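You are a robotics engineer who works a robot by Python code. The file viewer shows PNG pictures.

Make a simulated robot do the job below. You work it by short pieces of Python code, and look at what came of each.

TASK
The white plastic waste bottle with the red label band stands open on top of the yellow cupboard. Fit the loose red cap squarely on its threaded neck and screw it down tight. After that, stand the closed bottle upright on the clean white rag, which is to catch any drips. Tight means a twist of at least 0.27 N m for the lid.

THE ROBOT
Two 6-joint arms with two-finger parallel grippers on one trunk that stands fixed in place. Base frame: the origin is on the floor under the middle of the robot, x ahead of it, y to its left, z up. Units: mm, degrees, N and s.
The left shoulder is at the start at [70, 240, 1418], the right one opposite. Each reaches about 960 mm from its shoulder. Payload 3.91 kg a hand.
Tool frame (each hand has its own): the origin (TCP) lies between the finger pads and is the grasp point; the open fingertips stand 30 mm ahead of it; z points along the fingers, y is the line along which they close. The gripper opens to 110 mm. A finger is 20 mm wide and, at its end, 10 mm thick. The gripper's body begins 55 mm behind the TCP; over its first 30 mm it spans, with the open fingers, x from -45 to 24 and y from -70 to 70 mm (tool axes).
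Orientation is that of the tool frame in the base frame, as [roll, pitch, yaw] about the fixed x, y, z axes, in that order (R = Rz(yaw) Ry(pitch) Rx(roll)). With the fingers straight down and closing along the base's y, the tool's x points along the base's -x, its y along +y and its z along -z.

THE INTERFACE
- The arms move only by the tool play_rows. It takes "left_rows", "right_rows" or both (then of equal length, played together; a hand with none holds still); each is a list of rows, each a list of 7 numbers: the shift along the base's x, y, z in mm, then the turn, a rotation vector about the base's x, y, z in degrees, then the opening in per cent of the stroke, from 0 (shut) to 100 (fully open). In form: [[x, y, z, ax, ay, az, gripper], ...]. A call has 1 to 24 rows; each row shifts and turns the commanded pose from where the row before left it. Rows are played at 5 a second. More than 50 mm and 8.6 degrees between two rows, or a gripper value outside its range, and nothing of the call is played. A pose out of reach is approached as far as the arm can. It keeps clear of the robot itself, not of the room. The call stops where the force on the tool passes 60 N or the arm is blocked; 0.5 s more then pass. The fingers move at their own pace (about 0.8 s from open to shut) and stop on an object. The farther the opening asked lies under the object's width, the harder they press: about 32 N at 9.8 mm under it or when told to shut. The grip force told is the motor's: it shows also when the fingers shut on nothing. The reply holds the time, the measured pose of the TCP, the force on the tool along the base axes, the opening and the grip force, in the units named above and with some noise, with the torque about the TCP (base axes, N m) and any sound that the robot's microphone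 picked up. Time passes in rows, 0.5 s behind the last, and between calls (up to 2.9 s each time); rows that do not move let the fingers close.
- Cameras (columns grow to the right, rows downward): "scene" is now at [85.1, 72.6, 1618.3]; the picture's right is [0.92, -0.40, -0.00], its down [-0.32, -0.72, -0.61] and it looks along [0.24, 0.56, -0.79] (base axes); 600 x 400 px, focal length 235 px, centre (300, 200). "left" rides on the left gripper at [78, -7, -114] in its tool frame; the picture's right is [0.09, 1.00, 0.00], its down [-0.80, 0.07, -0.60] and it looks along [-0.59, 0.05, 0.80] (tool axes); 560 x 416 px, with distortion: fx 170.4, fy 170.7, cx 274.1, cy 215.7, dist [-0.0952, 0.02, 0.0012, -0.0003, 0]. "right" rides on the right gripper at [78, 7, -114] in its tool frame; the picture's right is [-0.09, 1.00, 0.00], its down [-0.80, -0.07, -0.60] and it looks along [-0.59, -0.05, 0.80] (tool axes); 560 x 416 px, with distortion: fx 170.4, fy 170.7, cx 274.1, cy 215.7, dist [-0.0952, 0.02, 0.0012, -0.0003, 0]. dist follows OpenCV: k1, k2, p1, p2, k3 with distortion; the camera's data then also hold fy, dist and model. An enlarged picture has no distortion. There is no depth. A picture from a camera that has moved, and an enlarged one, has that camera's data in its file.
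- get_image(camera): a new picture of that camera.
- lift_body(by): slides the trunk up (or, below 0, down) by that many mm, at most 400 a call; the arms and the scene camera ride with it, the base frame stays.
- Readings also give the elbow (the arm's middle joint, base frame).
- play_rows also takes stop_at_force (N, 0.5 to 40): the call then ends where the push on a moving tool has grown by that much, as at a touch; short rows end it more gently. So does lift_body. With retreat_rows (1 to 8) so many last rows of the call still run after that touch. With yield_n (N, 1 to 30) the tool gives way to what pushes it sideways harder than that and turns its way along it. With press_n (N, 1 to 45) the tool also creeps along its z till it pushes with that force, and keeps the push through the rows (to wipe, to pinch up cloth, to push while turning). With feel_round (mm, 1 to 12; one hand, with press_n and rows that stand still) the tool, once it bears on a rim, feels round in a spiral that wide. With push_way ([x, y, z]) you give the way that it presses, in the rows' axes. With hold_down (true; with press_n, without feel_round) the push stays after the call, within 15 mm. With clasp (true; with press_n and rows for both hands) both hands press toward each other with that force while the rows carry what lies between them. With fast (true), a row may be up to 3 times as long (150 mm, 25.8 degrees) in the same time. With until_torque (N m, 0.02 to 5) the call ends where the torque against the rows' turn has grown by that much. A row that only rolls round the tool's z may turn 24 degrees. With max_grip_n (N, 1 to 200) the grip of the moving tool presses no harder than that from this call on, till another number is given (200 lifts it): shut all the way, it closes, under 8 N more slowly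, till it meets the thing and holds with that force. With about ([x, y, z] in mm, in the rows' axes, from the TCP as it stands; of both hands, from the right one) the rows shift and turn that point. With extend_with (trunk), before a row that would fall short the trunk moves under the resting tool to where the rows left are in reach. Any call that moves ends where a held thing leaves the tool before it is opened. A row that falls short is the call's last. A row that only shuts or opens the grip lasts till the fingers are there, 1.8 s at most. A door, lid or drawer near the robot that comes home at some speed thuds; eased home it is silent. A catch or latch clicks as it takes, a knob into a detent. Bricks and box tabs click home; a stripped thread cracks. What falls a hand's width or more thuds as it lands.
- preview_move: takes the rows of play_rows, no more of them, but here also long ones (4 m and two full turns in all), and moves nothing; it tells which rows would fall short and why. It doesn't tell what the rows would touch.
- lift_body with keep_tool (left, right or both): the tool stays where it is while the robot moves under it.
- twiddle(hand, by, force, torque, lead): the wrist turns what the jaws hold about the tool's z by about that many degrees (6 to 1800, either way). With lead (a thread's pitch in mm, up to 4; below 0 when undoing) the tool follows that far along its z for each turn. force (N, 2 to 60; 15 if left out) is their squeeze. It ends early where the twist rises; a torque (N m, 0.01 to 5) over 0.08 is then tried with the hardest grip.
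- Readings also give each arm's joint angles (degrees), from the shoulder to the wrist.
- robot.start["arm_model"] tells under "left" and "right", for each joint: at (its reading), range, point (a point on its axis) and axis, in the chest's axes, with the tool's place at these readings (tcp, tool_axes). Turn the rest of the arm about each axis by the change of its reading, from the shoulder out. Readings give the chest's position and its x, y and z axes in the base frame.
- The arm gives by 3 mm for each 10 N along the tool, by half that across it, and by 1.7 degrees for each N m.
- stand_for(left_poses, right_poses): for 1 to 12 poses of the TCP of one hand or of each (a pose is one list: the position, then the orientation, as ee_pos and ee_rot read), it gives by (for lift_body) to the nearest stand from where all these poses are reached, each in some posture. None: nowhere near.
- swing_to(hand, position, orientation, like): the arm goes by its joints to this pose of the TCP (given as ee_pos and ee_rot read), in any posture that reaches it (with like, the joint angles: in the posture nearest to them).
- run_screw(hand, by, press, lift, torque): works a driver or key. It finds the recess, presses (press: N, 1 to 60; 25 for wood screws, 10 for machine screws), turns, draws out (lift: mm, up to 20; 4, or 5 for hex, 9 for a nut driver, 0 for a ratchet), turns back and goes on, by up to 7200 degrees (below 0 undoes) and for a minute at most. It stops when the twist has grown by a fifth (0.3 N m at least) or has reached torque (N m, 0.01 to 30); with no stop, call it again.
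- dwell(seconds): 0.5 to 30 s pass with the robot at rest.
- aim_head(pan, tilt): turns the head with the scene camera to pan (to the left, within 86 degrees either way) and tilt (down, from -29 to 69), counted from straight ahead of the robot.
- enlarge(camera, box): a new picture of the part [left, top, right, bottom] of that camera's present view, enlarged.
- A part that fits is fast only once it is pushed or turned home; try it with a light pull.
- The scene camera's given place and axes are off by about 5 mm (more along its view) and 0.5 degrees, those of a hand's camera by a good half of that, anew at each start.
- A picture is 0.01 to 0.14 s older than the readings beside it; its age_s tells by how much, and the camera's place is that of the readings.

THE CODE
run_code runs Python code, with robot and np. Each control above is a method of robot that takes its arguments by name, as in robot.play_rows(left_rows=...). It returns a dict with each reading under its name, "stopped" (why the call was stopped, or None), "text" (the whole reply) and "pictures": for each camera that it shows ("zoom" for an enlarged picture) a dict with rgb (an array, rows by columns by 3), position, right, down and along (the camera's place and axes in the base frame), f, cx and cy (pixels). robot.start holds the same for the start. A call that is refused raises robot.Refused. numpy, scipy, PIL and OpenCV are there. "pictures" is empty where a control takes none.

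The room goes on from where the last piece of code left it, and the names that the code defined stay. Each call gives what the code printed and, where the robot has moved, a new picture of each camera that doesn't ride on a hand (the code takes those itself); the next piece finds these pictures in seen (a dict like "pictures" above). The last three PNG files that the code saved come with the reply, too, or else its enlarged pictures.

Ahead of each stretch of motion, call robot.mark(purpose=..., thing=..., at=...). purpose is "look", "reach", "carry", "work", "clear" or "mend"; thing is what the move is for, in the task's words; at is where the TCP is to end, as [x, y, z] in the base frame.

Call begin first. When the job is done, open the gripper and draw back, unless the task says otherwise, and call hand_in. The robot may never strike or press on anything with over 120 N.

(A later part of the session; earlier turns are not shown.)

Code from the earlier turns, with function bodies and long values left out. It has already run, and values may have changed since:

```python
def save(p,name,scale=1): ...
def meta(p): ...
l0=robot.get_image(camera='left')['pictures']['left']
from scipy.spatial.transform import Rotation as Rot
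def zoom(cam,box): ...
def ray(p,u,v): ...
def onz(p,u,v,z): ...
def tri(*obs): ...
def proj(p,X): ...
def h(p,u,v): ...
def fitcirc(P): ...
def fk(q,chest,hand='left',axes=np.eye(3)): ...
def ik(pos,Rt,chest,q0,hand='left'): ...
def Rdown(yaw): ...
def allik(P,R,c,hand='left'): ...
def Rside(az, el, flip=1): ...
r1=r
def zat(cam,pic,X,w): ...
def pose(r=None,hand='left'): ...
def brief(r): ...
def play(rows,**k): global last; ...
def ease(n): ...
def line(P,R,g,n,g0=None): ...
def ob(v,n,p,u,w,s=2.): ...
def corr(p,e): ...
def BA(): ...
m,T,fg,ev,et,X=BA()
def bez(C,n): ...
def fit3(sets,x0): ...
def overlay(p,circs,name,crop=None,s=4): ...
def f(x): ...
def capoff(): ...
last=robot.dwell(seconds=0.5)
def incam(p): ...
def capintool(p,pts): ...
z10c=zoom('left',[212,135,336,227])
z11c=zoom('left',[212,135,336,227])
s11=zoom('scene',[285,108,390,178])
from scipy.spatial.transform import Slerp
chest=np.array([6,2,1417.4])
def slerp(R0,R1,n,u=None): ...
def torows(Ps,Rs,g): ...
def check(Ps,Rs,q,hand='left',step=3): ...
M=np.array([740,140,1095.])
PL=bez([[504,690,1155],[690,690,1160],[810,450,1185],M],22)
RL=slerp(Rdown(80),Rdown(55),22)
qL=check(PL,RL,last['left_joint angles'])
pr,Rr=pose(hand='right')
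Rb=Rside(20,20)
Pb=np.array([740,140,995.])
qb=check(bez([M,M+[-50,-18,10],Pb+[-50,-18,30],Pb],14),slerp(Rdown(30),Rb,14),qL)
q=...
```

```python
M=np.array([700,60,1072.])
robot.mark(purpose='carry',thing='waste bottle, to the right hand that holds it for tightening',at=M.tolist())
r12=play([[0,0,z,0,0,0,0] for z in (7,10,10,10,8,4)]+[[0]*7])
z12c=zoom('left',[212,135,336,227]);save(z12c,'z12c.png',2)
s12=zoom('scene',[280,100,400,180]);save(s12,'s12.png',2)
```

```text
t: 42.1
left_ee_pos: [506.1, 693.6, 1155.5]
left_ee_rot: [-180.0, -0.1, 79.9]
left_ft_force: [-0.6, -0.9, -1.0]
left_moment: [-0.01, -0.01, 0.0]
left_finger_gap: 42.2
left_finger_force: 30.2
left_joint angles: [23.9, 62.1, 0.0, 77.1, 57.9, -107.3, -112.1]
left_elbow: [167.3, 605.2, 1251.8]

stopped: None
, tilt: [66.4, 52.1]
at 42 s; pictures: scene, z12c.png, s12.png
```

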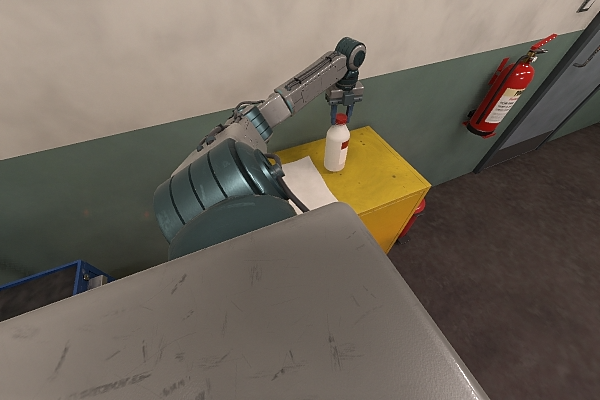

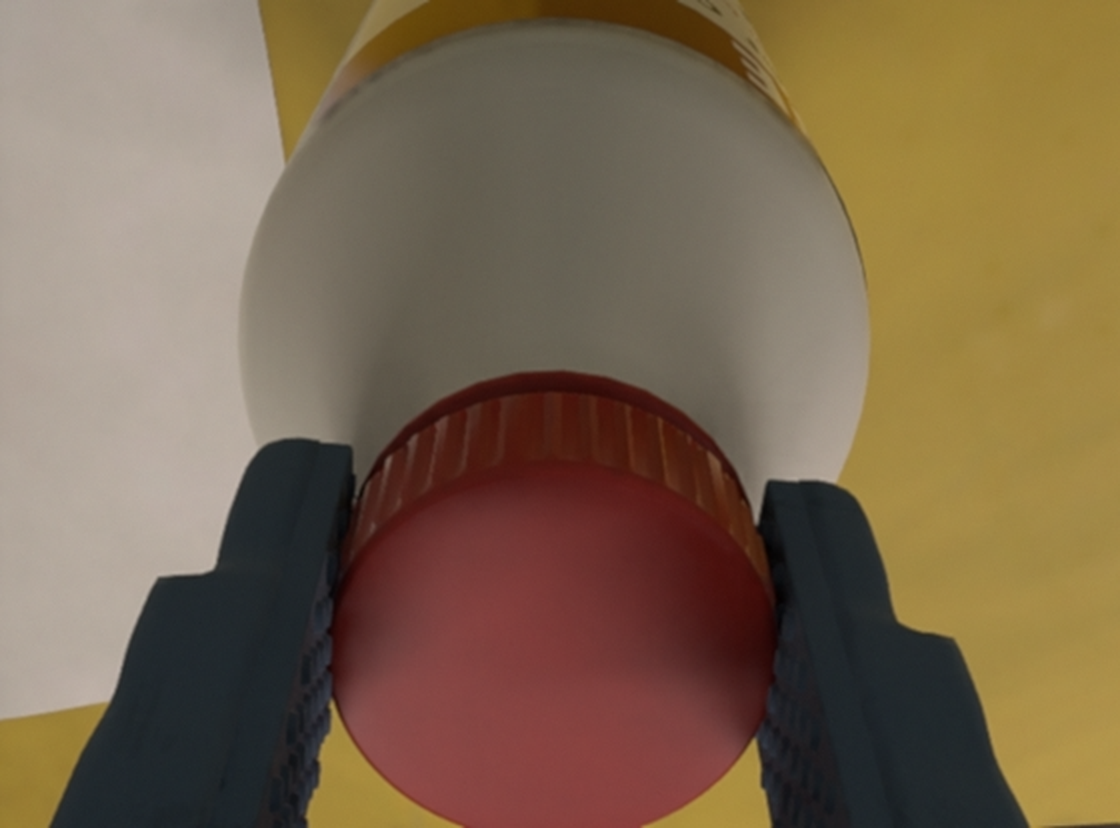

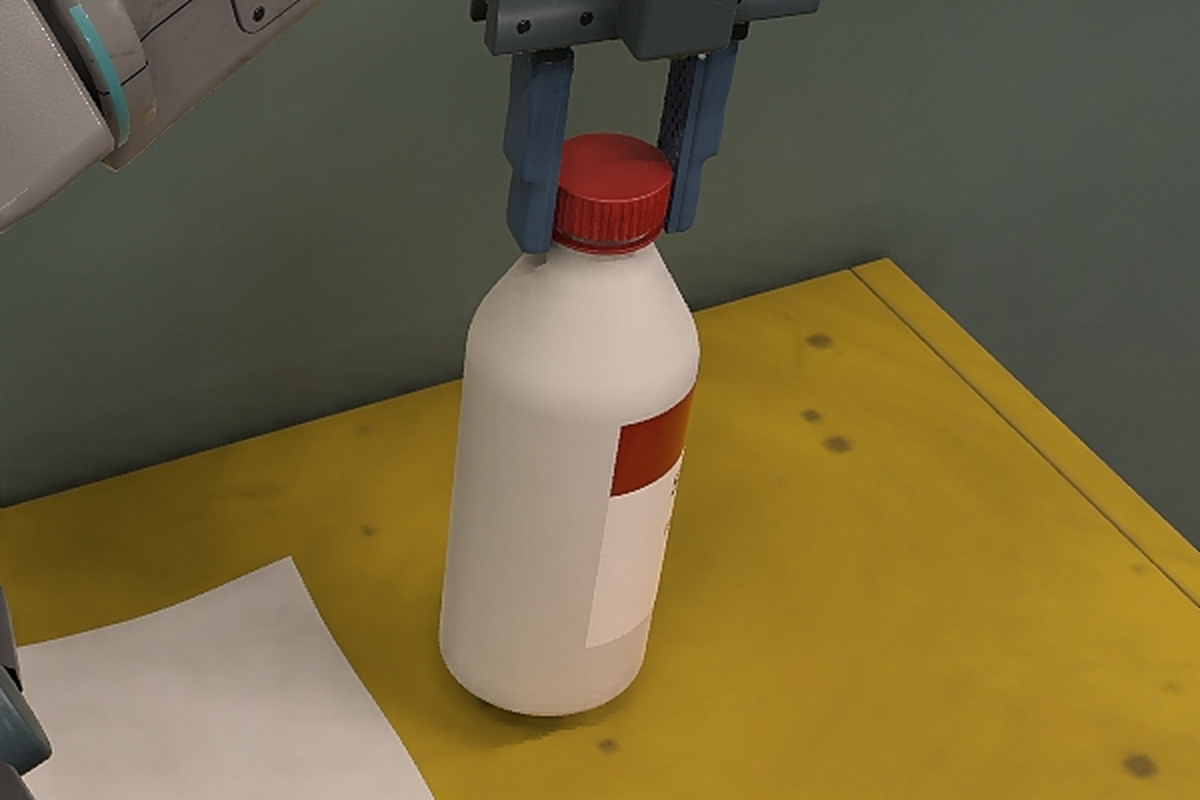

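```python
n=24
pl,Rl=pose();pr,Rr=pose(hand='right')
PL=bez([pl,[690,690,1165],[810,440,1190],M],n);RL=slerp(Rl,Rdown(188),n);qL=check(PL,RL,last['left_joint angles'])
Rg=Rside(55,0,-1);G=np.array([M[0]+2,M[1],M[2]-178]);pre=G-Rg[:,2]*105
PR=bez([pr,pr+[-10,10,-130],pre-Rg[:,2]*70,pre],n);RR=slerp(Rr,Rg,n);qR=check(PR,RR,last['right_joint angles'],'right')
print(ik(G,Rg,chest,qR,'right'))
lr=torows(PL,RL,0);rr=torows(PR,RR,100)
print('low over cupboard',PL[PL[:,1]>395][:,2].min(),'min dist',np.linalg.norm((PL-PR)[:,:2],axis=1).min())
t=robot.preview_move(left_rows=lr,right_rows=rr)['text'];print(t)
if 'fall short' not in t:
    robot.mark(purpose='carry',thing='waste bottle, to the right hand that holds it for tightening',at=M.tolist())
    last=r13=robot.play_rows(left_rows=lr,right_rows=rr);print(last['text'])
    p13=robot.get_image(camera='right')['pictures']['right'];save(p13,'p13.png',2)
    l13=robot.get_image(camera='left')['pictures']['left'];save(l13,'l13.png',2)
    s13=zoom('scene',[400,200,600,400]);save(s13,'s13.png',2)
```

```text
[ 506.  694. 1156.] [  24.   62.    0.   76.   57. -107. -113.] 0.0 elbow [ 171.  601. 1249.]
   [ 545.  689. 1158.] [  34.   54.    0.   70.   46. -111. -112.] 0.0 elbow [ 225.  572. 1231.]
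   [ 624.  651. 1163.] [  48.   42.    0.   59.   29. -113. -104.] 0.0 elbow [ 313.  515. 1231.]
   [ 696.  558. 1164.] [  55.   30.    0.   55.   18. -113.  -84.] 0.0 elbow [ 376.  445. 1233.]
   [ 735.  429. 1153.] [  55.   18.    0.   58.   11. -114.  -56.] 0.0 elbow [ 405.  366. 1213.]
   [ 742.  339. 1140.] [  53.    9.    0.   61.    6. -115.  -38.] 1.3 elbow [ 410.  308. 1194.]
   [ 741.  295. 1132.] [  52.    5.    0.   63.    4. -115.  -30.] 2.1 elbow [ 408.  279. 1186.]
   [ 738.  254. 1123.] [  51.    1.    0.   64.    1. -115.  -21.] 1.7 elbow [ 405.  250. 1177.]
   [ 728.  180. 1106.] [  49.   -6.    0.   66.   -4. -114.   -7.] 0.0 elbow [ 392.  197. 1165.]
   [ 710.   97. 1083.] [  46.  -14.    0.   66.  -11. -112.    9.] 0.0 elbow [ 371.  139. 1156.]
   [ 700.   60. 1072.] [  44.  -18.    0.   65.  -14. -110.   16.] 0.0 elbow [ 360.  113. 1154.]
   max step 46.0 6.51 min q6 -115.0
   [ 725. -239. 1102.] [  48.   -0.    0.   67.   -0. -115.    0.] 0.3 elbow [ 390. -239. 1158.]
   [ 723. -237. 1085.] [  44.    0.    0.   70.    3. -111.   -1.] 0.0 elbow [ 374. -243. 1140.]
   [ 715. -226. 1048.] [  37.    1.    0.   77.    9. -101.   -5.] 0.0 elbow [ 335. -250. 1102.]
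   [ 697. -203. 1005.] [ 27.   2.   0.  84.  18. -86. -12.] 0.0 elbow [ 276. -254. 1062.]
   [ 674. -167.  964.] [ 17.   2.   0.  86.  31. -67. -25.] 0.0 elbow [ 212. -251. 1032.]
   [ 651. -123.  930.] [ 11.  -0.   0.  82.  50. -52. -49.] 0.0 elbow [ 169. -239. 1019.]
   [636. -78. 907.] [  9.  -2.   0.  74.  75. -48. -80.] 0.0 elbow [ 159. -222. 1017.]
   [635. -42. 896.] [  12.   -4.    0.   63.   92.  -51. -104.] 0.0 elbow [ 178. -207. 1023.]
   [642. -26. 894.] [  15.   -5.    0.   56.   99.  -54. -113.] 0.0 elbow [ 199. -202. 1029.]
   max step 20.3 6.17 min q6 -115.0
(array([  29.806,  -11.37 ,    0.   ,   31.209,  104.643,  -50.49 , -127.301]), np.float64(3.838640680400767e-13))
low over cupboard 1153.0716883684017 min dist 103.8657686474835
left hand would fall short: row 14 (row 14: joint 5 at its end (1 is at the shoulder); short by 11.0 mm and 2.0 degrees; another posture of the arm reaches the last pose; with extend_with the robot looks for a place from which the rows are in reach)
at 42 s; pictures: scene
```

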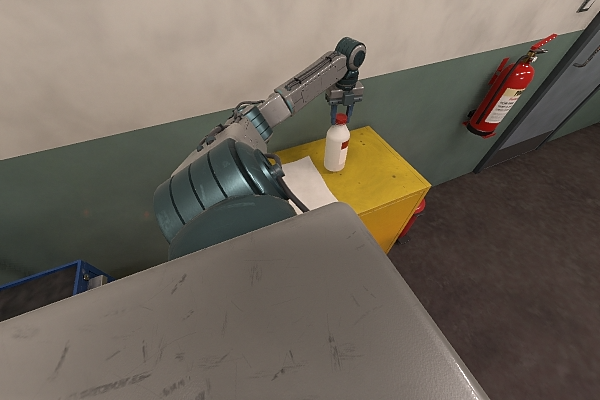

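```python
PL=bez([pl,[690,690,1165],[865,440,1188],M],n);qL=check(PL,RL,last['left_joint angles'])
lr=torows(PL,RL,0)
print('low over cupboard',PL[PL[:,1]>395][:,2].min(),'min dist',np.linalg.norm((PL-PR)[:,:2],axis=1).min())
t=robot.preview_move(left_rows=lr,right_rows=rr)['text'];print(t)
if 'fall short' not in t:
    robot.mark(purpose='look',thing='waste bottle and the holding hand',at=pl.tolist())
    robot.aim_head(pan=28,tilt=48)
    robot.mark(purpose='carry',thing='waste bottle, to the right hand that holds it for tightening',at=M.tolist())
    last=r13=robot.play_rows(left_rows=lr,right_rows=rr);print(last['text'])
    p13=robot.get_image(camera='right')['pictures']['right'];save(p13,'p13.png',2)
    l13=robot.get_image(camera='left')['pictures']['left'];save(l13,'l13.png',2)
    sc=robot.get_image(camera='scene')['pictures']['scene']
    s13=zat('scene',sc,[690,40,970],100);save(s13,'s13.png',2)
```

```text
[ 506.  694. 1156.] [  24.   62.    0.   76.   57. -107. -113.] 0.0 elbow [ 171.  601. 1249.]
   [ 547.  689. 1158.] [  34.   54.    0.   69.   45. -111. -112.] 0.0 elbow [ 226.  572. 1231.]
   [ 628.  653. 1162.] [  49.   42.    0.   57.   28. -112. -105.] 0.0 elbow [ 318.  513. 1234.]
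   [ 711.  564. 1163.] [  58.   29.    0.   49.   16. -110.  -85.] 0.0 elbow [ 388.  440. 1249.]
   [ 758.  434. 1153.] [  60.   17.    0.   49.    9. -110.  -58.] 0.0 elbow [ 421.  361. 1238.]
   [ 764.  297. 1131.] [  56.    5.    0.   56.    3. -112.  -30.] 0.0 elbow [ 422.  277. 1207.]
   [ 742.  179. 1105.] [  51.   -6.    0.   61.   -4. -112.   -7.] 0.0 elbow [ 402.  199. 1177.]
   [ 715.   96. 1083.] [  46.  -14.    0.   64.  -10. -111.    9.] 0.0 elbow [ 375.  140. 1160.]
   [ 700.   60. 1072.] [  44.  -18.    0.   65.  -14. -110.   16.] 0.0 elbow [ 360.  113. 1154.]
   max step 47.3 6.51 min q6 -112.3
low over cupboard 1152.8102364134263 min dist 103.8657686474835
every row is in reach
t: 49.9
left_ee_pos: [699.3, 60.2, 1071.7]
left_ee_rot: [-179.6, 0.1, -172.3]
left_ft_force: [-0.8, 0.2, -0.9]
left_moment: [-0.01, -0.06, -0.01]
left_finger_gap: 42.2
left_finger_force: 30.9
left_joint angles: [44.2, -18.1, 0.0, 66.2, -13.4, -110.8, 15.6]
left_elbow: [355.4, 112.3, 1152.4]
right_ee_pos: [637.8, -27.1, 896.3]
right_ee_rot: [-137.1, 89.8, -82.0]
right_ft_force: [0.0, 0.3, 1.1]
right_moment: [-0.01, 0.0, -0.01]
right_finger_gap: 109.9
right_finger_force: 0.0
right_joint angles: [14.3, -5.2, 0.0, 57.9, 97.8, -54.3, -112.2]
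right_elbow: [189.7, -203.5, 1028.2]
left joints allow a turn about the tool's z of: [180.0, -150.0]
right joints allow a turn about the tool's z of: [280.0, -60.0]
trunk travel left (down, up): [-913.0, 27.0]
chest position: [5.2, 0.7, 1417.0]
chest axes: [[1.0, 0.0, -0.0034], [0.0, 1.0, 0.0003], [0.0034, -0.0003, 1.0]]
head pan, tilt: [27.9, 48.1]
at 50 s; pictures: scene, p13.png, l13.png, s13.png
```

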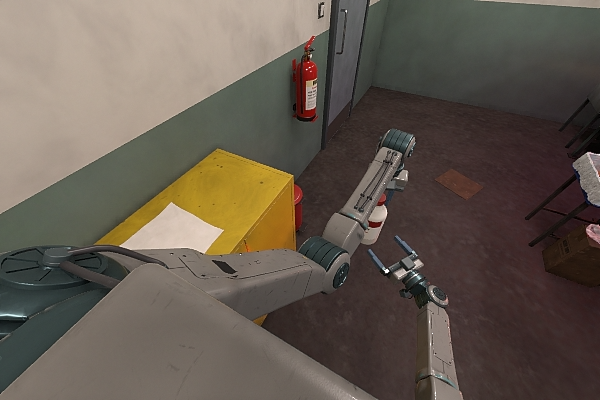

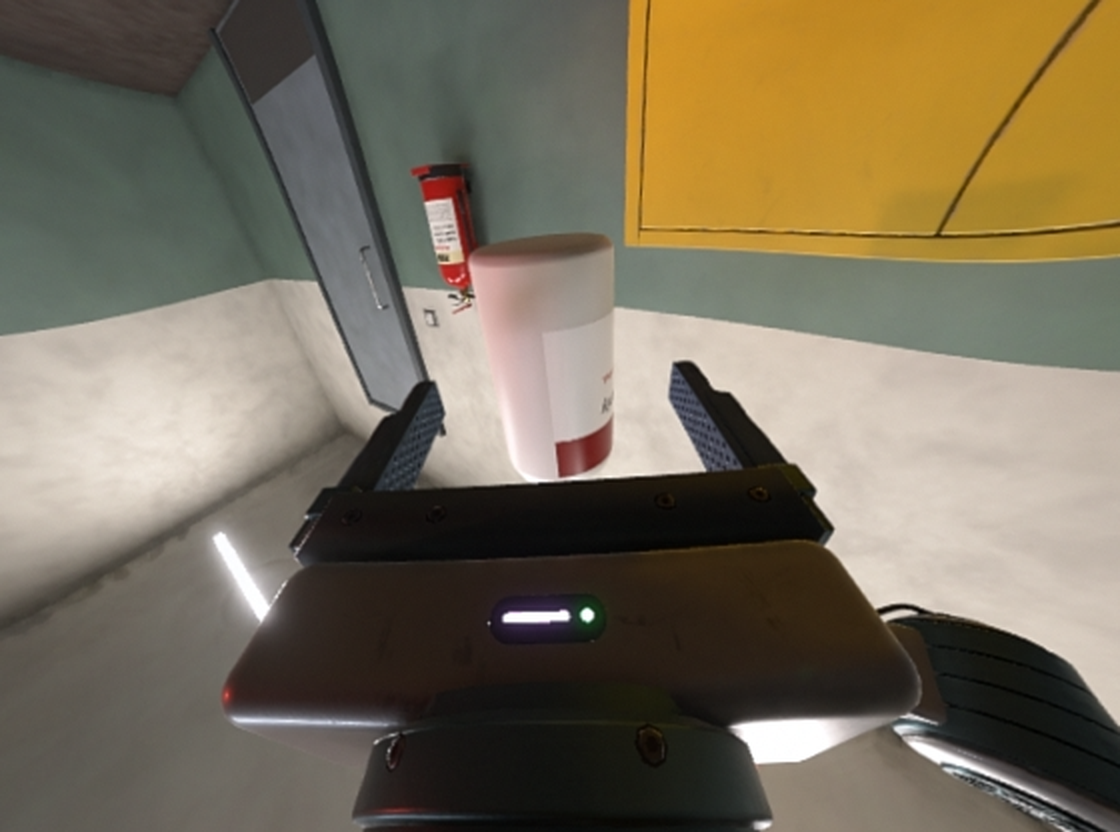

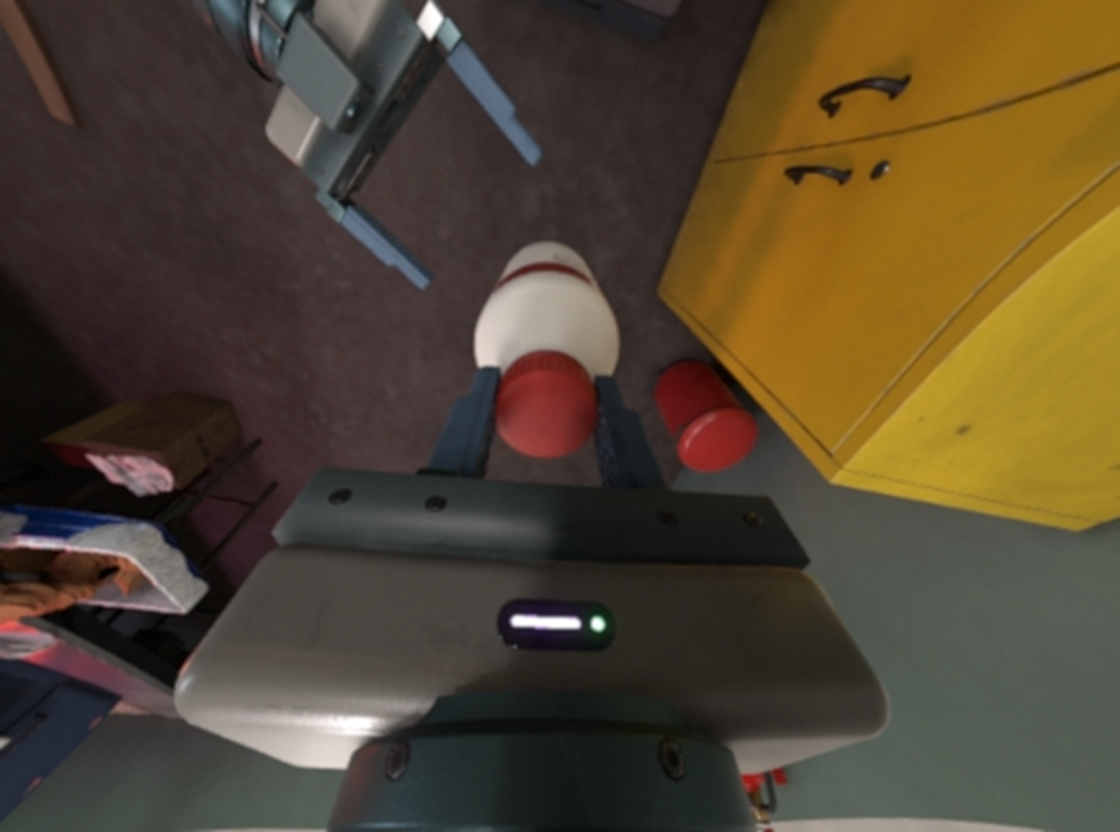

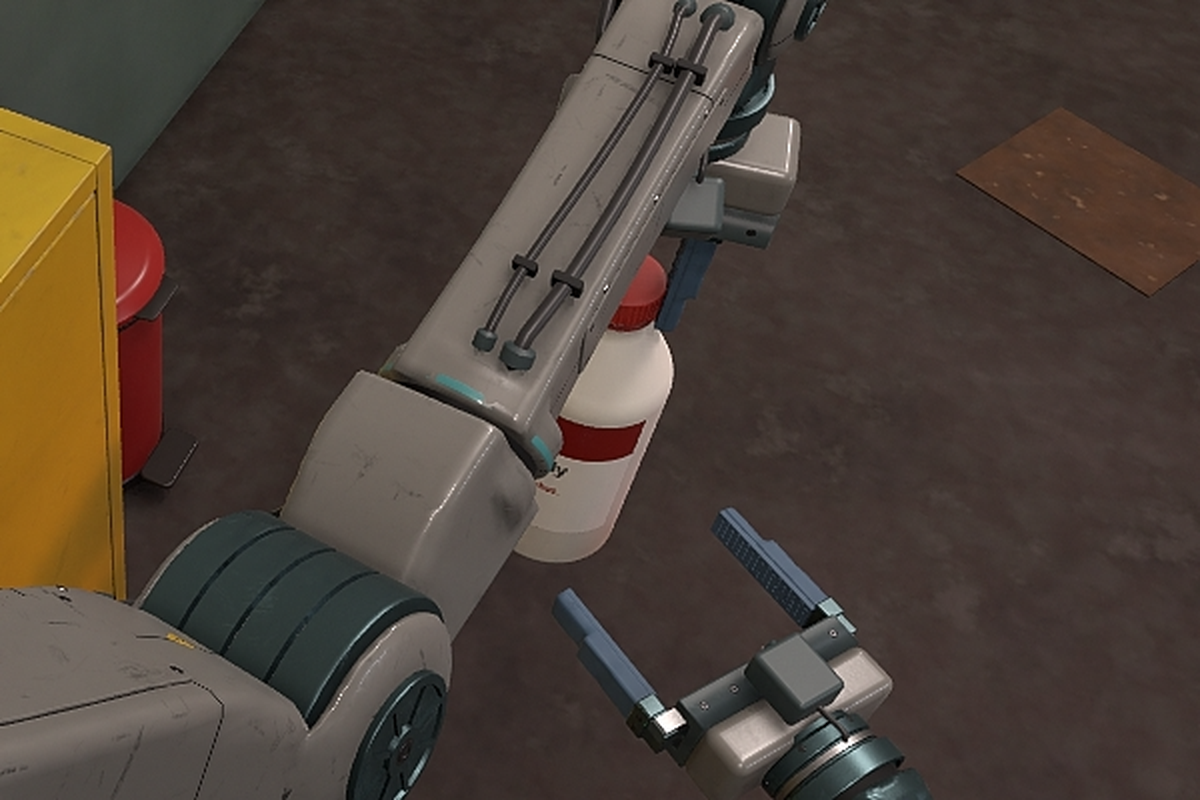

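```python
pr,Rr=pose(hand='right');pl,Rl=pose()
def axis_from_edges(p,Ls,Rs,rad=43.4):
    o=p['position'];aL=np.mean([np.arctan2(*ray(*h(p,*q))[1][[1,0]]) for q in Ls]);aR=np.mean([np.arctan2(*ray(*h(p,*q))[1][[1,0]]) for q in Rs])
    d=rad/np.sin(abs(aL-aR)/2);a=(aL+aR)/2;return o[:2]+d*np.array([np.cos(a),np.sin(a)])
ax=axis_from_edges(p13,[(474,285),(484,335),(497,400)],[(614,270),(613,330),(613,400)])
kin=pl+Rl@[-1,0,176];print(ax,kin,Rr.T@(np.r_[ax,pr[2]]-pr),Rr.T@(kin-pr))
lc=corr(l13,m['l']);tp=np.array([onz(*h(lc,*q),pr[2]) for q in((535,165),(432,280))]);print('tips seen from left',tp,tp.mean(0),'kin',pr+Rr[:,2]*30)
```

```text
[703.266  61.251] [700.76   59.158 895.706] [ -0.274  -3.143 109.917] [  0.326  -2.284 106.768]
tips seen from left [[610.734  31.06  896.3  ]
 [704.457 -34.772 896.3  ]] [657.595  -1.856 896.3  ] kin [654.964  -2.496 896.223]
at 50 s; pictures: none, as the robot has not moved
```

```python
d=Rr@np.array([0,-1.8,103]);d[2]=-2
robot.mark(purpose='reach',thing='waste bottle, to hold it against turning',at=(pr+d).round(0).tolist())
rr=[[*(d*x).tolist(),0,0,0,100] for x in ease(6)]
last=robot.play_rows(right_rows=rr);print(last['right_ee_pos'],last['right_ft_force'],last['left_ft_force'],last['stopped'])
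pr2,Rr2=pose(hand='right');pl2,Rl2=pose();e=Rr2.T@(pl2+Rl2@[-1,0,176]-pr2);print('axis in right tool',e)
if last['stopped'] is None and abs(e[1])<4:
    last=r14=robot.play_rows(right_rows=[[0,0,0,0,0,0,0],[0]*7],max_grip_n=25);print(last['text'])
p14=robot.get_image(camera='right')['pictures']['right'];save(p14,'p14.png',2)
z14=zoom('left',[190,105,360,232]);save(z14,'z14.png',2)
s14=zat('scene',sc,[690,40,970],70);save(s14,'s14.png',2)
```

```text
[699.4, 57.3, 894.9] [-0.4, -0.6, 0.0] [0.5, 0.3, -0.9] None
axis in right tool [-0.511 -0.325  2.611]
t: 53.4
left_ee_pos: [700.0, 60.4, 1071.3]
left_ee_rot: [-179.7, 0.1, -172.3]
left_ft_force: [-0.4, 0.8, -1.3]
left_mean force: [0.03, 0.02, -0.89]
left_moment: [0.03, 0.03, -0.03]
left_finger_gap: 42.2
left_finger_force: 30.1
left_joint angles: [44.0, -18.1, 0.0, 66.4, -13.5, -110.8, 15.5]
left_elbow: [355.6, 112.9, 1150.6]
right_ee_pos: [700.1, 58.3, 895.1]
right_ee_rot: [-169.4, 90.0, -114.2]
right_ft_force: [-0.1, -1.2, 0.0]
right_mean force: [-0.1, -0.13, 0.03]
right_moment: [0.03, -0.01, 0.0]
right_finger_gap: 83.4
right_finger_force: 24.9
right_joint angles: [28.5, -11.3, 0.0, 34.4, 102.9, -50.4, -125.1]
right_elbow: [281.0, -159.3, 1076.8]
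right joints allow a turn about the tool's z of: [290.0, -40.0]
trunk travel left (down, up): [-913.0, 27.0]
chest position: [5.7, 1.0, 1417.0]
chest axes: [[1.0, 0.0, -0.0037], [0.0, 1.0, 0.0001], [0.0037, -0.0001, 1.0]]
head pan, tilt: [27.9, 48.1]
at 53 s; pictures: scene, p14.png, z14.png, s14.png
```

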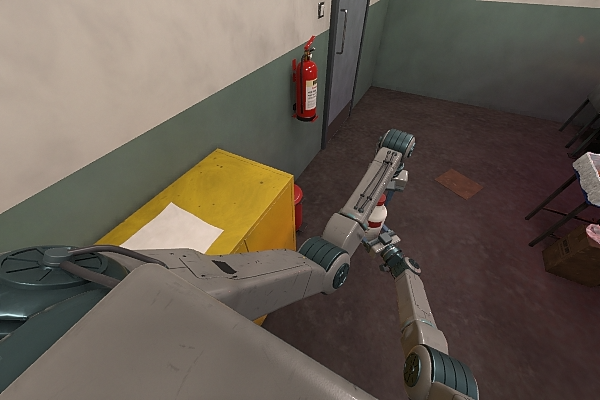

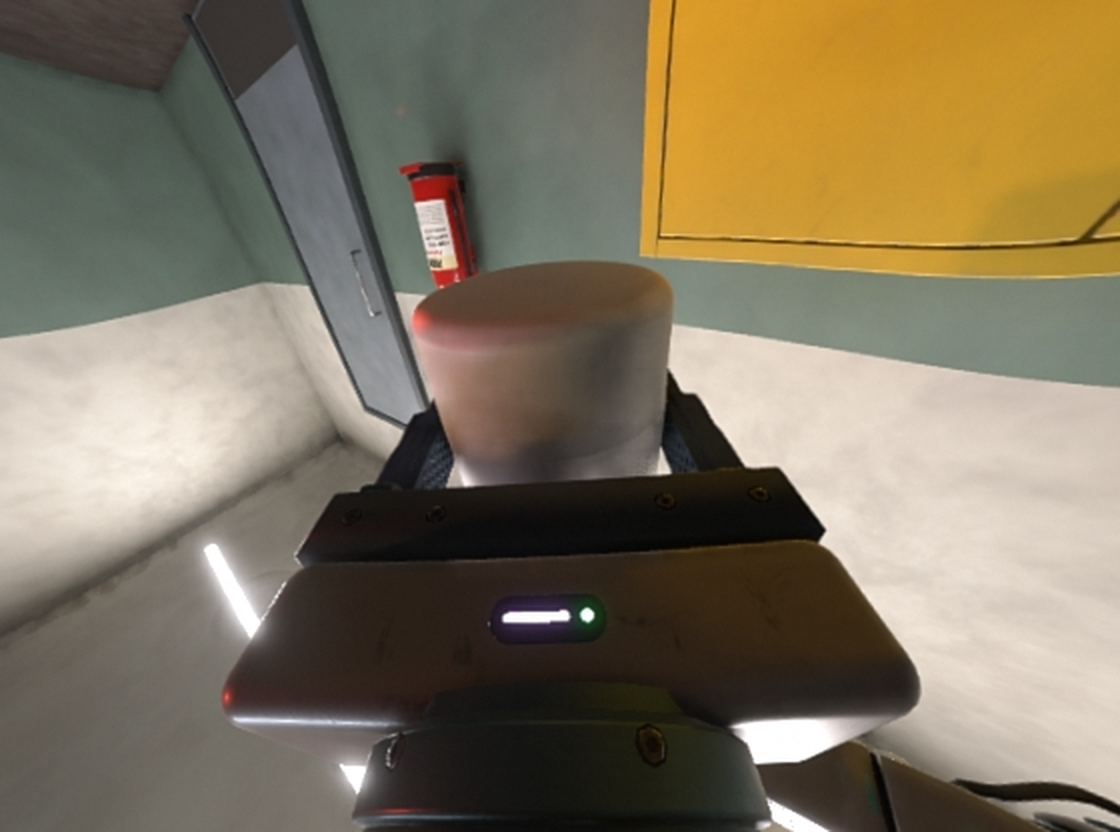

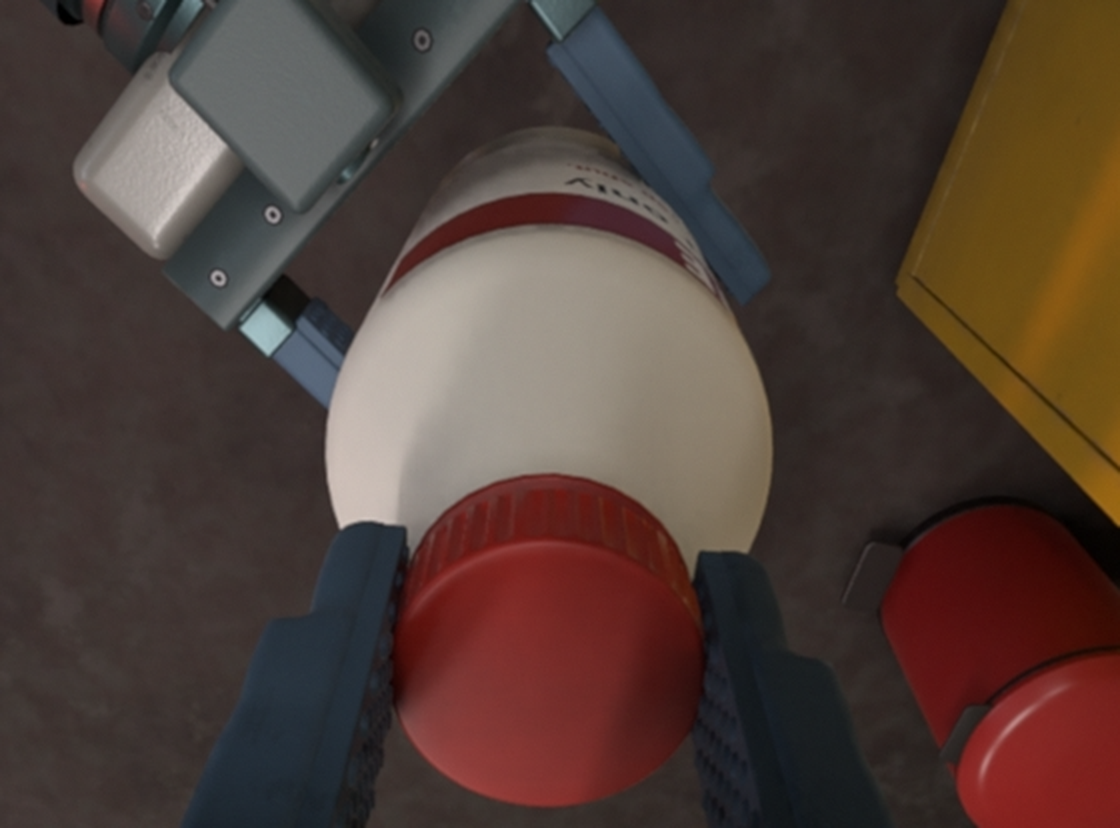

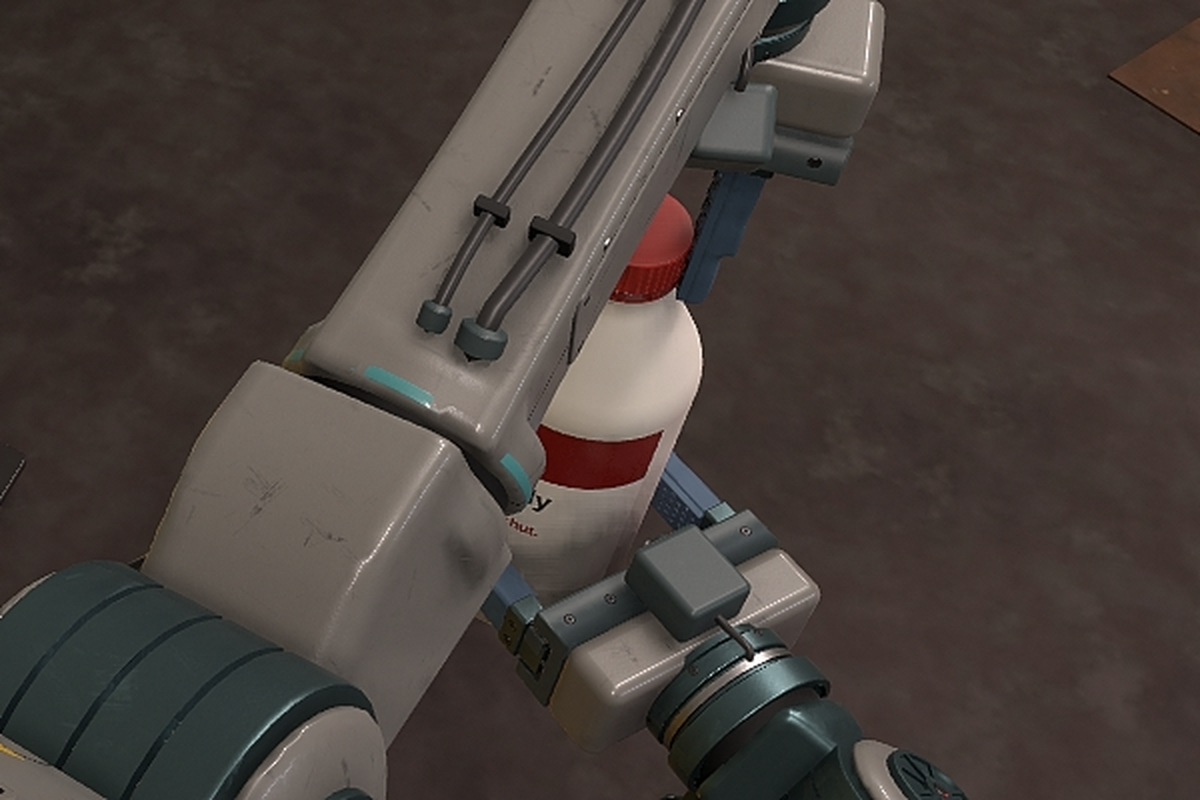

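```python
robot.mark(purpose='mend',thing='red cap',at=[700,60,1080])
play([[0,0,0,0,0,0,45],[.4,0,4.5,0,0,0,45],[.4,0,4.5,0,0,0,45],[0]*7])
z15=zoom('left',[190,105,360,232]);save(z15,'z15.png',2)
robot.mark(purpose='work',thing='red cap',at=[700,60,1080])
last=r16=robot.play_rows(left_rows=[[0,0,-.02,0,0,-2.2,0]]*24,until_torque=0.42);print(last['text'])
z16=zoom('left',[190,105,360,232]);save(z16,'z16.png',2)
s16=zat('scene',sc,[690,40,970],70);save(s16,'s16.png',2)
```

```text
t: 56.3
left_ee_pos: [700.5, 60.5, 1079.5]
left_ee_rot: [-179.7, 0.0, -172.3]
left_ft_force: [-0.3, -0.3, 1.3]
left_moment: [0.0, 0.05, 0.01]
left_finger_gap: 42.0
left_finger_force: 31.4
left_joint angles: [44.6, -18.2, 0.0, 66.7, -13.6, -111.9, 15.5]
left_elbow: [358.5, 113.2, 1155.5]

stopped: None
, tilt: [27.9, 48.1]
t: 58.5
left_ee_pos: [701.0, 60.8, 1079.8]
left_ee_rot: [-179.7, -0.1, -179.6]
left_ft_force: [-0.1, 0.2, -0.6]
left_moment: [-0.01, 0.02, -0.04]
left_finger_gap: 42.0
left_finger_force: 32.4
left_joint angles: [44.8, -18.2, 0.0, 66.4, -13.5, -112.0, 8.2]
left_elbow: [359.1, 109.8, 1155.7]
right_ee_pos: [700.3, 58.8, 895.0]
right_ee_rot: [153.8, 89.7, -151.6]
right_ft_force: [-0.7, 0.2, 0.1]
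right_moment: [0.01, -0.03, 0.02]
right_finger_gap: 83.3
right_finger_force: 24.9
right_joint angles: [28.1, -11.5, 0.0, 35.1, 102.8, -49.6, -124.8]
right_elbow: [275.4, -157.3, 1073.9]
left joints allow a turn about the tool's z of: [180.0, -160.0]
trunk travel left (down, up): [-913.0, 27.0]
chest position: [5.7, 1.0, 1417.0]
chest axes: [[1.0, 0.0, -0.0037], [0.0, 1.0, 0.0], [0.0037, 0.0, 1.0]]
head pan, tilt: [27.9, 48.1]
stopped in row 5 (left hand): the torque grew by the amount asked; the commanded pose is now the measured one
at 58 s; pictures: scene, z15.png, z16.png, s16.png
```

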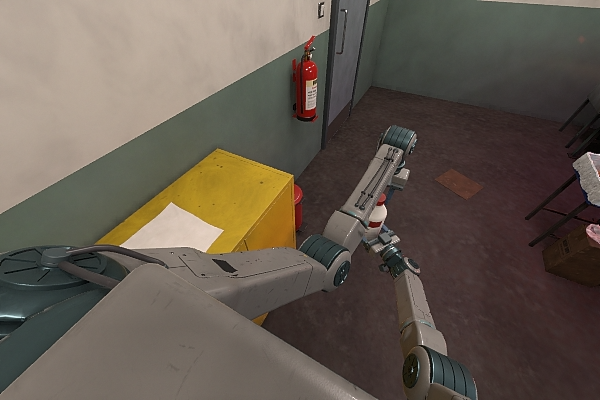

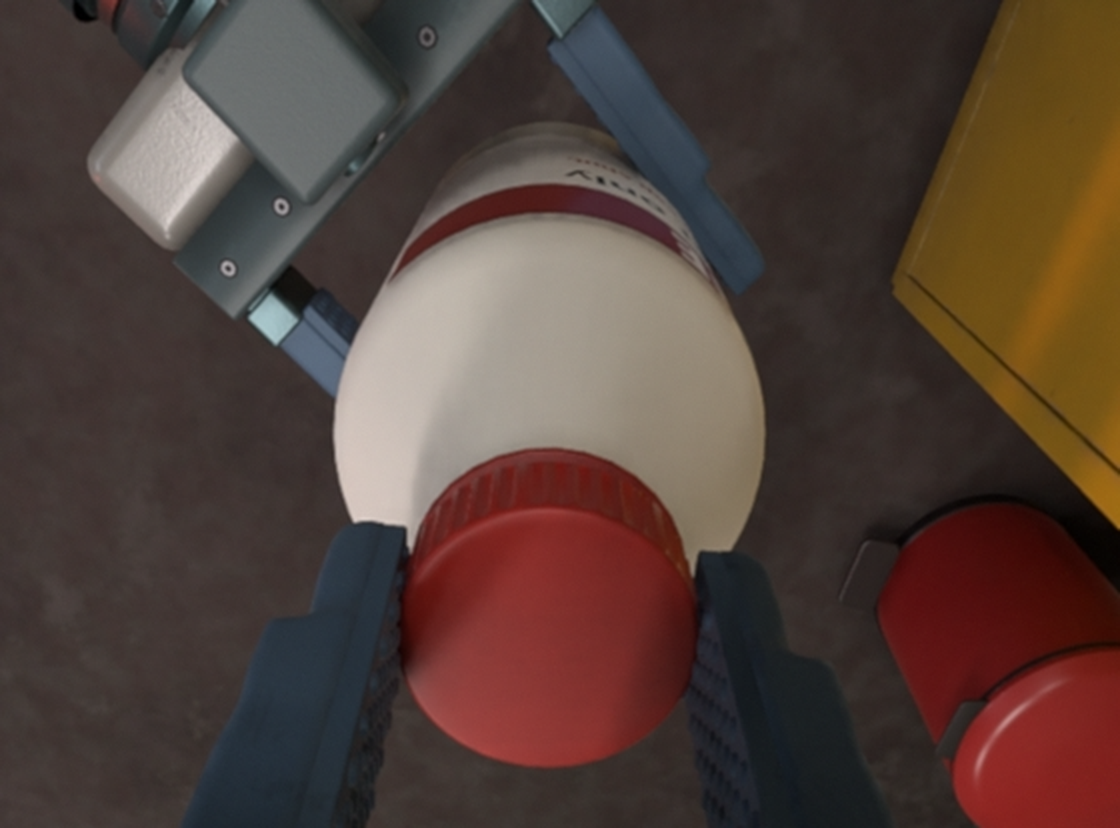

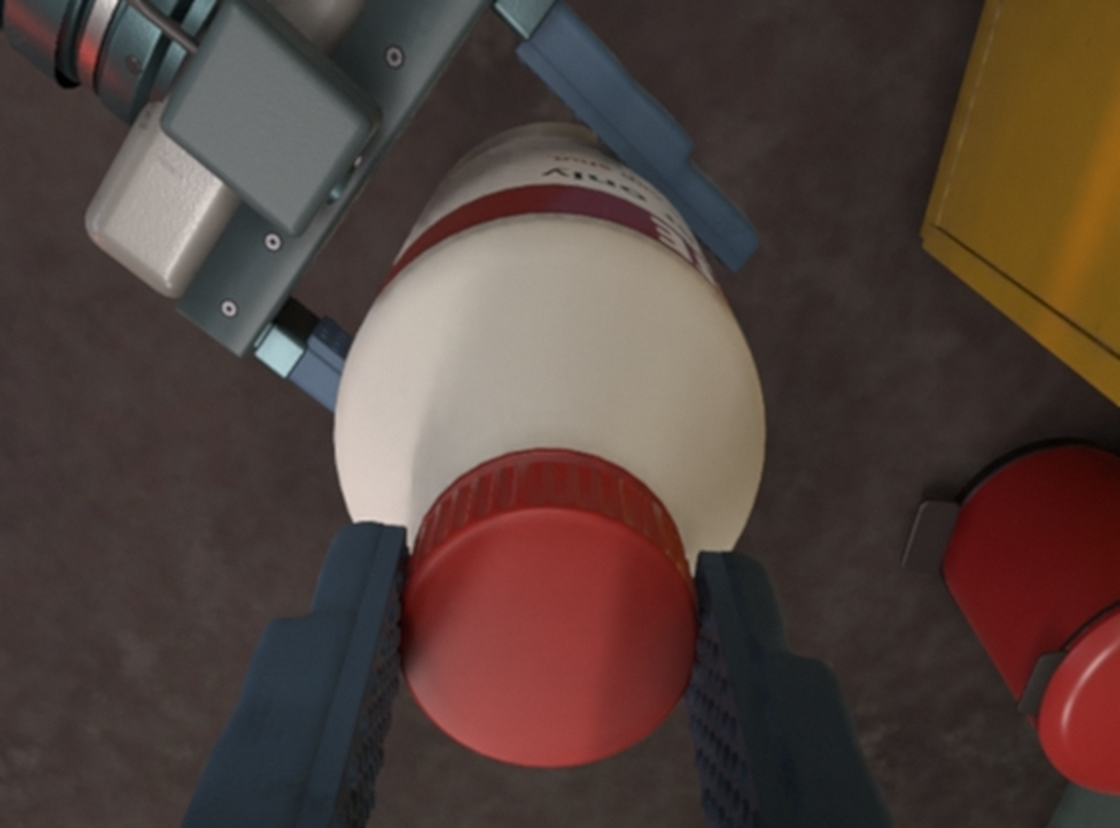

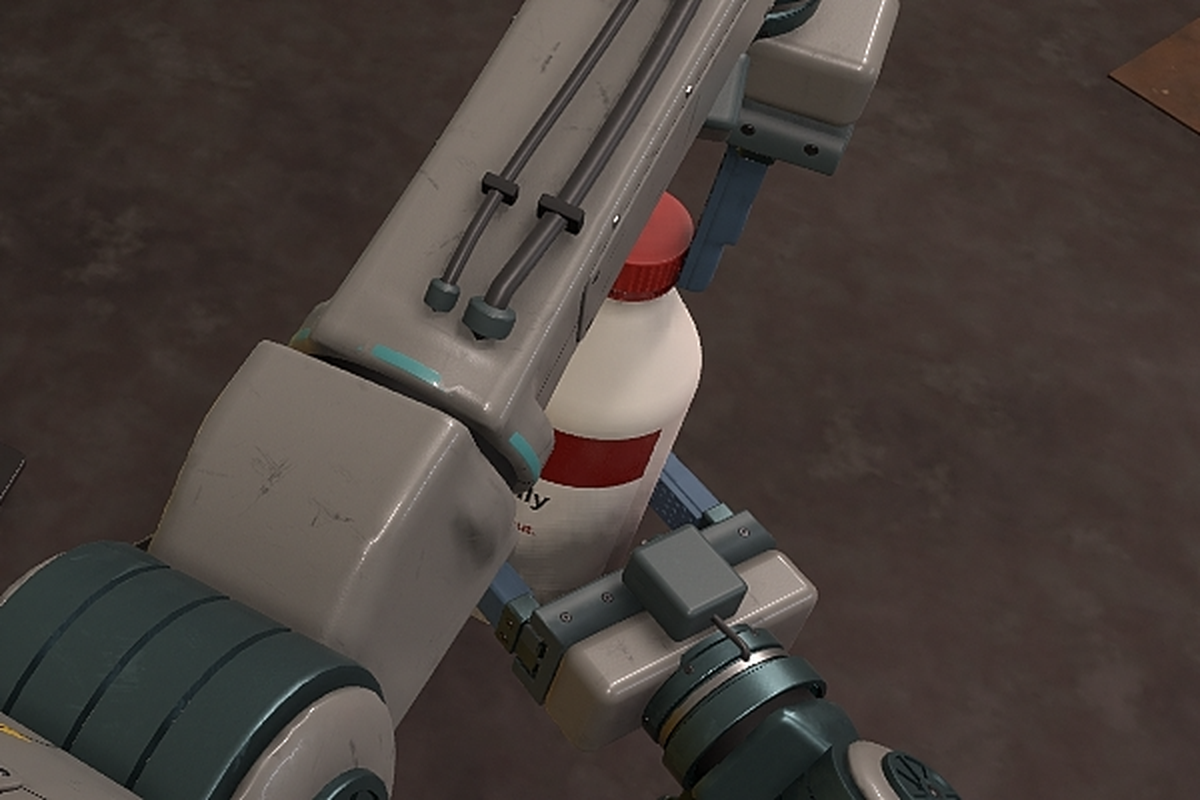

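```python
from scipy.spatial import cKDTree
def box(x,y,z,s=5): return np.stack(np.meshgrid(*[np.linspace(a,b,int((b-a)/s)+2) for a,b in(x,y,z)]),-1).reshape(-1,3)
def hand(gap): return {'fing':np.r_[box((-11,11),(gap/2,gap/2+15),(-55,30)),box((-11,11),(-gap/2-15,-gap/2),(-55,30))],'body':np.r_[box((-26,26),(-72,72),(-125,-55)),box((-46,-20),(-25,25),(-105,-55))],'cam':box((40,110),(-32,32),(-155,-95)),'wrist':box((-45,45),(-45,45),(-235,-125),9)}
def botclear(P,c,b):
    zz=np.linspace(0,228,115);rr_=np.interp(zz,[0,160,175,203,228],[43.5,43.5,39,22,22]);r=np.linalg.norm(P[:,:2]-c,axis=1)
    return np.sqrt(np.maximum(r[:,None]-rr_,0)**2+(P[:,2:3]-b-zz)**2).min()
pl,Rl=pose();pr,Rr=pose(hand='right');cB=np.array([701.3,59.8]);b=837
tree=cKDTree(np.concatenate(list(hand(84).values()))@Rr.T+pr)
Rb=Rside(-24,20,-1);fw=np.array([np.cos(np.radians(-24)),np.sin(np.radians(-24)),0]);Pb=np.r_[cB,b+127]-fw*8
n=14
PB=bez([pl,pl-fw*35+[0,0,0],Pb-fw*32+[0,0,22],Pb],n);RB=slerp(Rl,Rb,n);qb=check(PB,RB,last['left_joint angles'])
for P,R in zip(PB,RB): print(P.round(0),{k:(round(botclear(v@R.T+P,cB,b)),round(tree.query(v@R.T+P)[0].min())) for k,v in hand(110).items()})
lr=torows(PB,RB,100);print(robot.preview_move(left_rows=lr)['text'])
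print('right elbow/wrist',fk(last['right_joint angles'],chest,'right')[2][[3,5]])
lc0=corr(l0,m['l']+ev['L0']);ragc=np.array([onz(*h(lc0,*uv),900) for uv in((638,155),(803,188),(740,345),(606,326))]);print(ragc,ragc.mean(0))
for az in (70,80,90):
    print(az);Pe=np.r_[ragc.mean(0)[:2]+[8,-12],900+127+25]
    check(bez([Pb,[690,150,1090],[430,560,1090],Pe],24),slerp(Rb,Rside(az,20,-1),24),qb,step=4)
```

```text
[ 701.   61. 1080.] [  45.  -18.    0.   65.  -13. -111.    8.] 0.0 elbow [ 363.  114. 1157.]
   [ 687.   67. 1072.] [  37.  -19.    0.   77.  -15. -106.    3.] 0.0 elbow [ 325.  108. 1123.]
   [ 675.   72. 1039.] [ 25. -19.   0.  89. -12. -87.  -7.] 0.0 elbow [ 254.  106. 1076.]
   [677.  71. 999.] [ 14. -17.   0.  91.   1. -60. -18.] 0.0 elbow [ 190.  123. 1043.]
   [688.  66. 970.] [ 11. -13.   0.  85.  21. -37. -36.] 0.0 elbow [ 169.  145. 1031.]
   [694.  63. 964.] [ 11. -13.   0.  81.  30. -32. -46.] 0.0 elbow [ 171.  152. 1030.]
   max step 13.7 7.49 min q6 -111.3
[ 701.   61. 1080.] {'fing': (32, 109), 'body': (70, 194), 'cam': (111, 234), 'wrist': (140, 264)}
[ 698.   62. 1080.] {'fing': (31, 109), 'body': (69, 193), 'cam': (111, 232), 'wrist': (139, 262)}
[ 693.   64. 1078.] {'fing': (29, 107), 'body': (67, 190), 'cam': (110, 228), 'wrist': (137, 258)}
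[ 687.   67. 1072.] {'fing': (26, 102), 'body': (61, 182), 'cam': (106, 219), 'wrist': (131, 250)}
[ 682.   69. 1063.] {'fing': (22, 93), 'body': (53, 171), 'cam': (101, 205), 'wrist': (123, 237)}
[ 678.   71. 1052.] {'fing': (17, 82), 'body': (44, 156), 'cam': (96, 187), 'wrist': (114, 221)}
[ 675.   72. 1039.] {'fing': (13, 70), 'body': (35, 140), 'cam': (94, 168), 'wrist': (105, 203)}
[ 674.   72. 1025.] {'fing': (10, 57), 'body': (27, 122), 'cam': (95, 143), 'wrist': (97, 182)}
[ 675.   72. 1012.] {'fing': (8, 45), 'body': (20, 103), 'cam': (94, 120), 'wrist': (90, 162)}
[677.  71. 999.] {'fing': (8, 33), 'body': (17, 85), 'cam': (88, 99), 'wrist': (86, 140)}
[680.  70. 987.] {'fing': (9, 22), 'body': (21, 69), 'cam': (82, 81), 'wrist': (85, 119)}
[684.  68. 977.] {'fing': (10, 14), 'body': (21, 55), 'cam': (78, 66), 'wrist': (86, 101)}
[688.  66. 970.] {'fing': (11, 8), 'body': (16, 44), 'cam': (74, 54), 'wrist': (86, 86)}
[692.  64. 966.] {'fing': (11, 4), 'body': (12, 36), 'cam': (70, 45), 'wrist': (82, 76)}
[694.  63. 964.] {'fing': (12, 4), 'body': (10, 33), 'cam': (67, 41), 'wrist': (80, 71)}
left hand would fall short: row 3, 4, 5, 6, 7, 8, 9, 10, 11, 12, 13 (row 3: the arm would meet the robot's body; short by 7.0 mm and 4.0 degrees; another posture of the arm reaches the last pose; with extend_with the robot looks for a place from which the rows are in reach)
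right elbow/wrist [[ 280.187 -157.539 1073.64 ]
 [ 590.049  -96.464  899.775]]
[[158.279 528.131 900.   ]
 [164.545 813.316 900.   ]
 [445.667 812.145 900.   ]
 [437.741 526.502 900.   ]] [301.558 670.023 900.   ]
70
   [694.  63. 964.] [ 11. -13.   0.  81.  30. -32. -46.] 0.0 elbow [ 171.  152. 1030.]
   [ 682.  108. 1005.] [  8. -11.   0.  92.  17. -34. -29.] 0.0 elbow [ 153.  159. 1024.]
   [ 626.  223. 1049.] [  1.  -4.   0. 109.  -4. -40.  -0.] 0.0 elbow [ 102.  213. 1010.]
   [ 537.  369. 1071.] [ -9.  14.   0. 121. -23. -51.  38.] 0.0 elbow [  33.  340. 1022.]
   [ 439.  511. 1073.] [-22.  40.   0. 125. -29. -70.  76.] 0.0 elbow [ -27.  506. 1122.]
   [ 354.  615. 1063.] [-39.  65.   0. 122. -21. -85. 112.] 0.0 elbow [ -21.  613. 1274.]
   [ 310.  658. 1052.] [-51.  78.   0. 119. -12. -90. 131.] 0.0 elbow [  19.  642. 1351.]
   max step 44.6 5.66 min q6 -89.9
80
   [694.  63. 964.] [ 11. -13.   0.  81.  30. -32. -46.] 0.0 elbow [ 171.  152. 1030.]
   [ 682.  108. 1005.] [  8. -12.   0.  92.  15. -34. -28.] 0.0 elbow [ 152.  157. 1024.]
   [ 626.  223. 1049.] [  1.  -5.   0. 108.  -9. -40.   3.] 0.0 elbow [ 102.  202. 1011.]
   [ 537.  369. 1071.] [ -7.  10.   0. 120. -29. -54.  40.] 0.0 elbow [  41.  315. 1016.]
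   [ 439.  511. 1073.] [-18.  35.   0. 124. -33. -76.  73.] 0.0 elbow [ -13.  473. 1091.]
   [ 354.  615. 1063.] [-31.  57.   0. 120. -22. -92. 103.] 0.0 elbow [ -26.  583. 1215.]
   [ 310.  658. 1052.] [-39.  66.   0. 117. -13. -96. 119.] 0.0 elbow [ -16.  616. 1277.]
   max step 44.6 6.26 min q6 -96.4
90
   [694.  63. 964.] [ 11. -13.   0.  81.  30. -32. -46.] 0.0 elbow [ 171.  152. 1030.]
   [ 682.  108. 1005.] [  8. -12.   0.  92.  14. -34. -27.] 0.0 elbow [ 151.  154. 1025.]
   [ 626.  223. 1049.] [  1.  -7.   0. 108. -13. -40.   6.] 0.0 elbow [ 102.  191. 1012.]
   [ 537.  369. 1071.] [ -6.   7.   0. 119. -35. -56.  42.] 0.0 elbow [  49.  292. 1012.]
   [ 439.  511. 1073.] [-14.  30.   0. 122. -37. -81.  72.] 0.0 elbow [   5.  443. 1068.]
   [ 354.  615. 1063.] [-24.  50.   0. 118. -24. -99.  98.] 0.0 elbow [ -15.  556. 1171.]
   [ 310.  658. 1052.] [ -30.   59.    0.  115.  -14. -104.  113.] 0.0 elbow [ -16.  592. 1225.]
   max step 44.6 6.86 min q6 -104.0
at 58 s; pictures: scene
```

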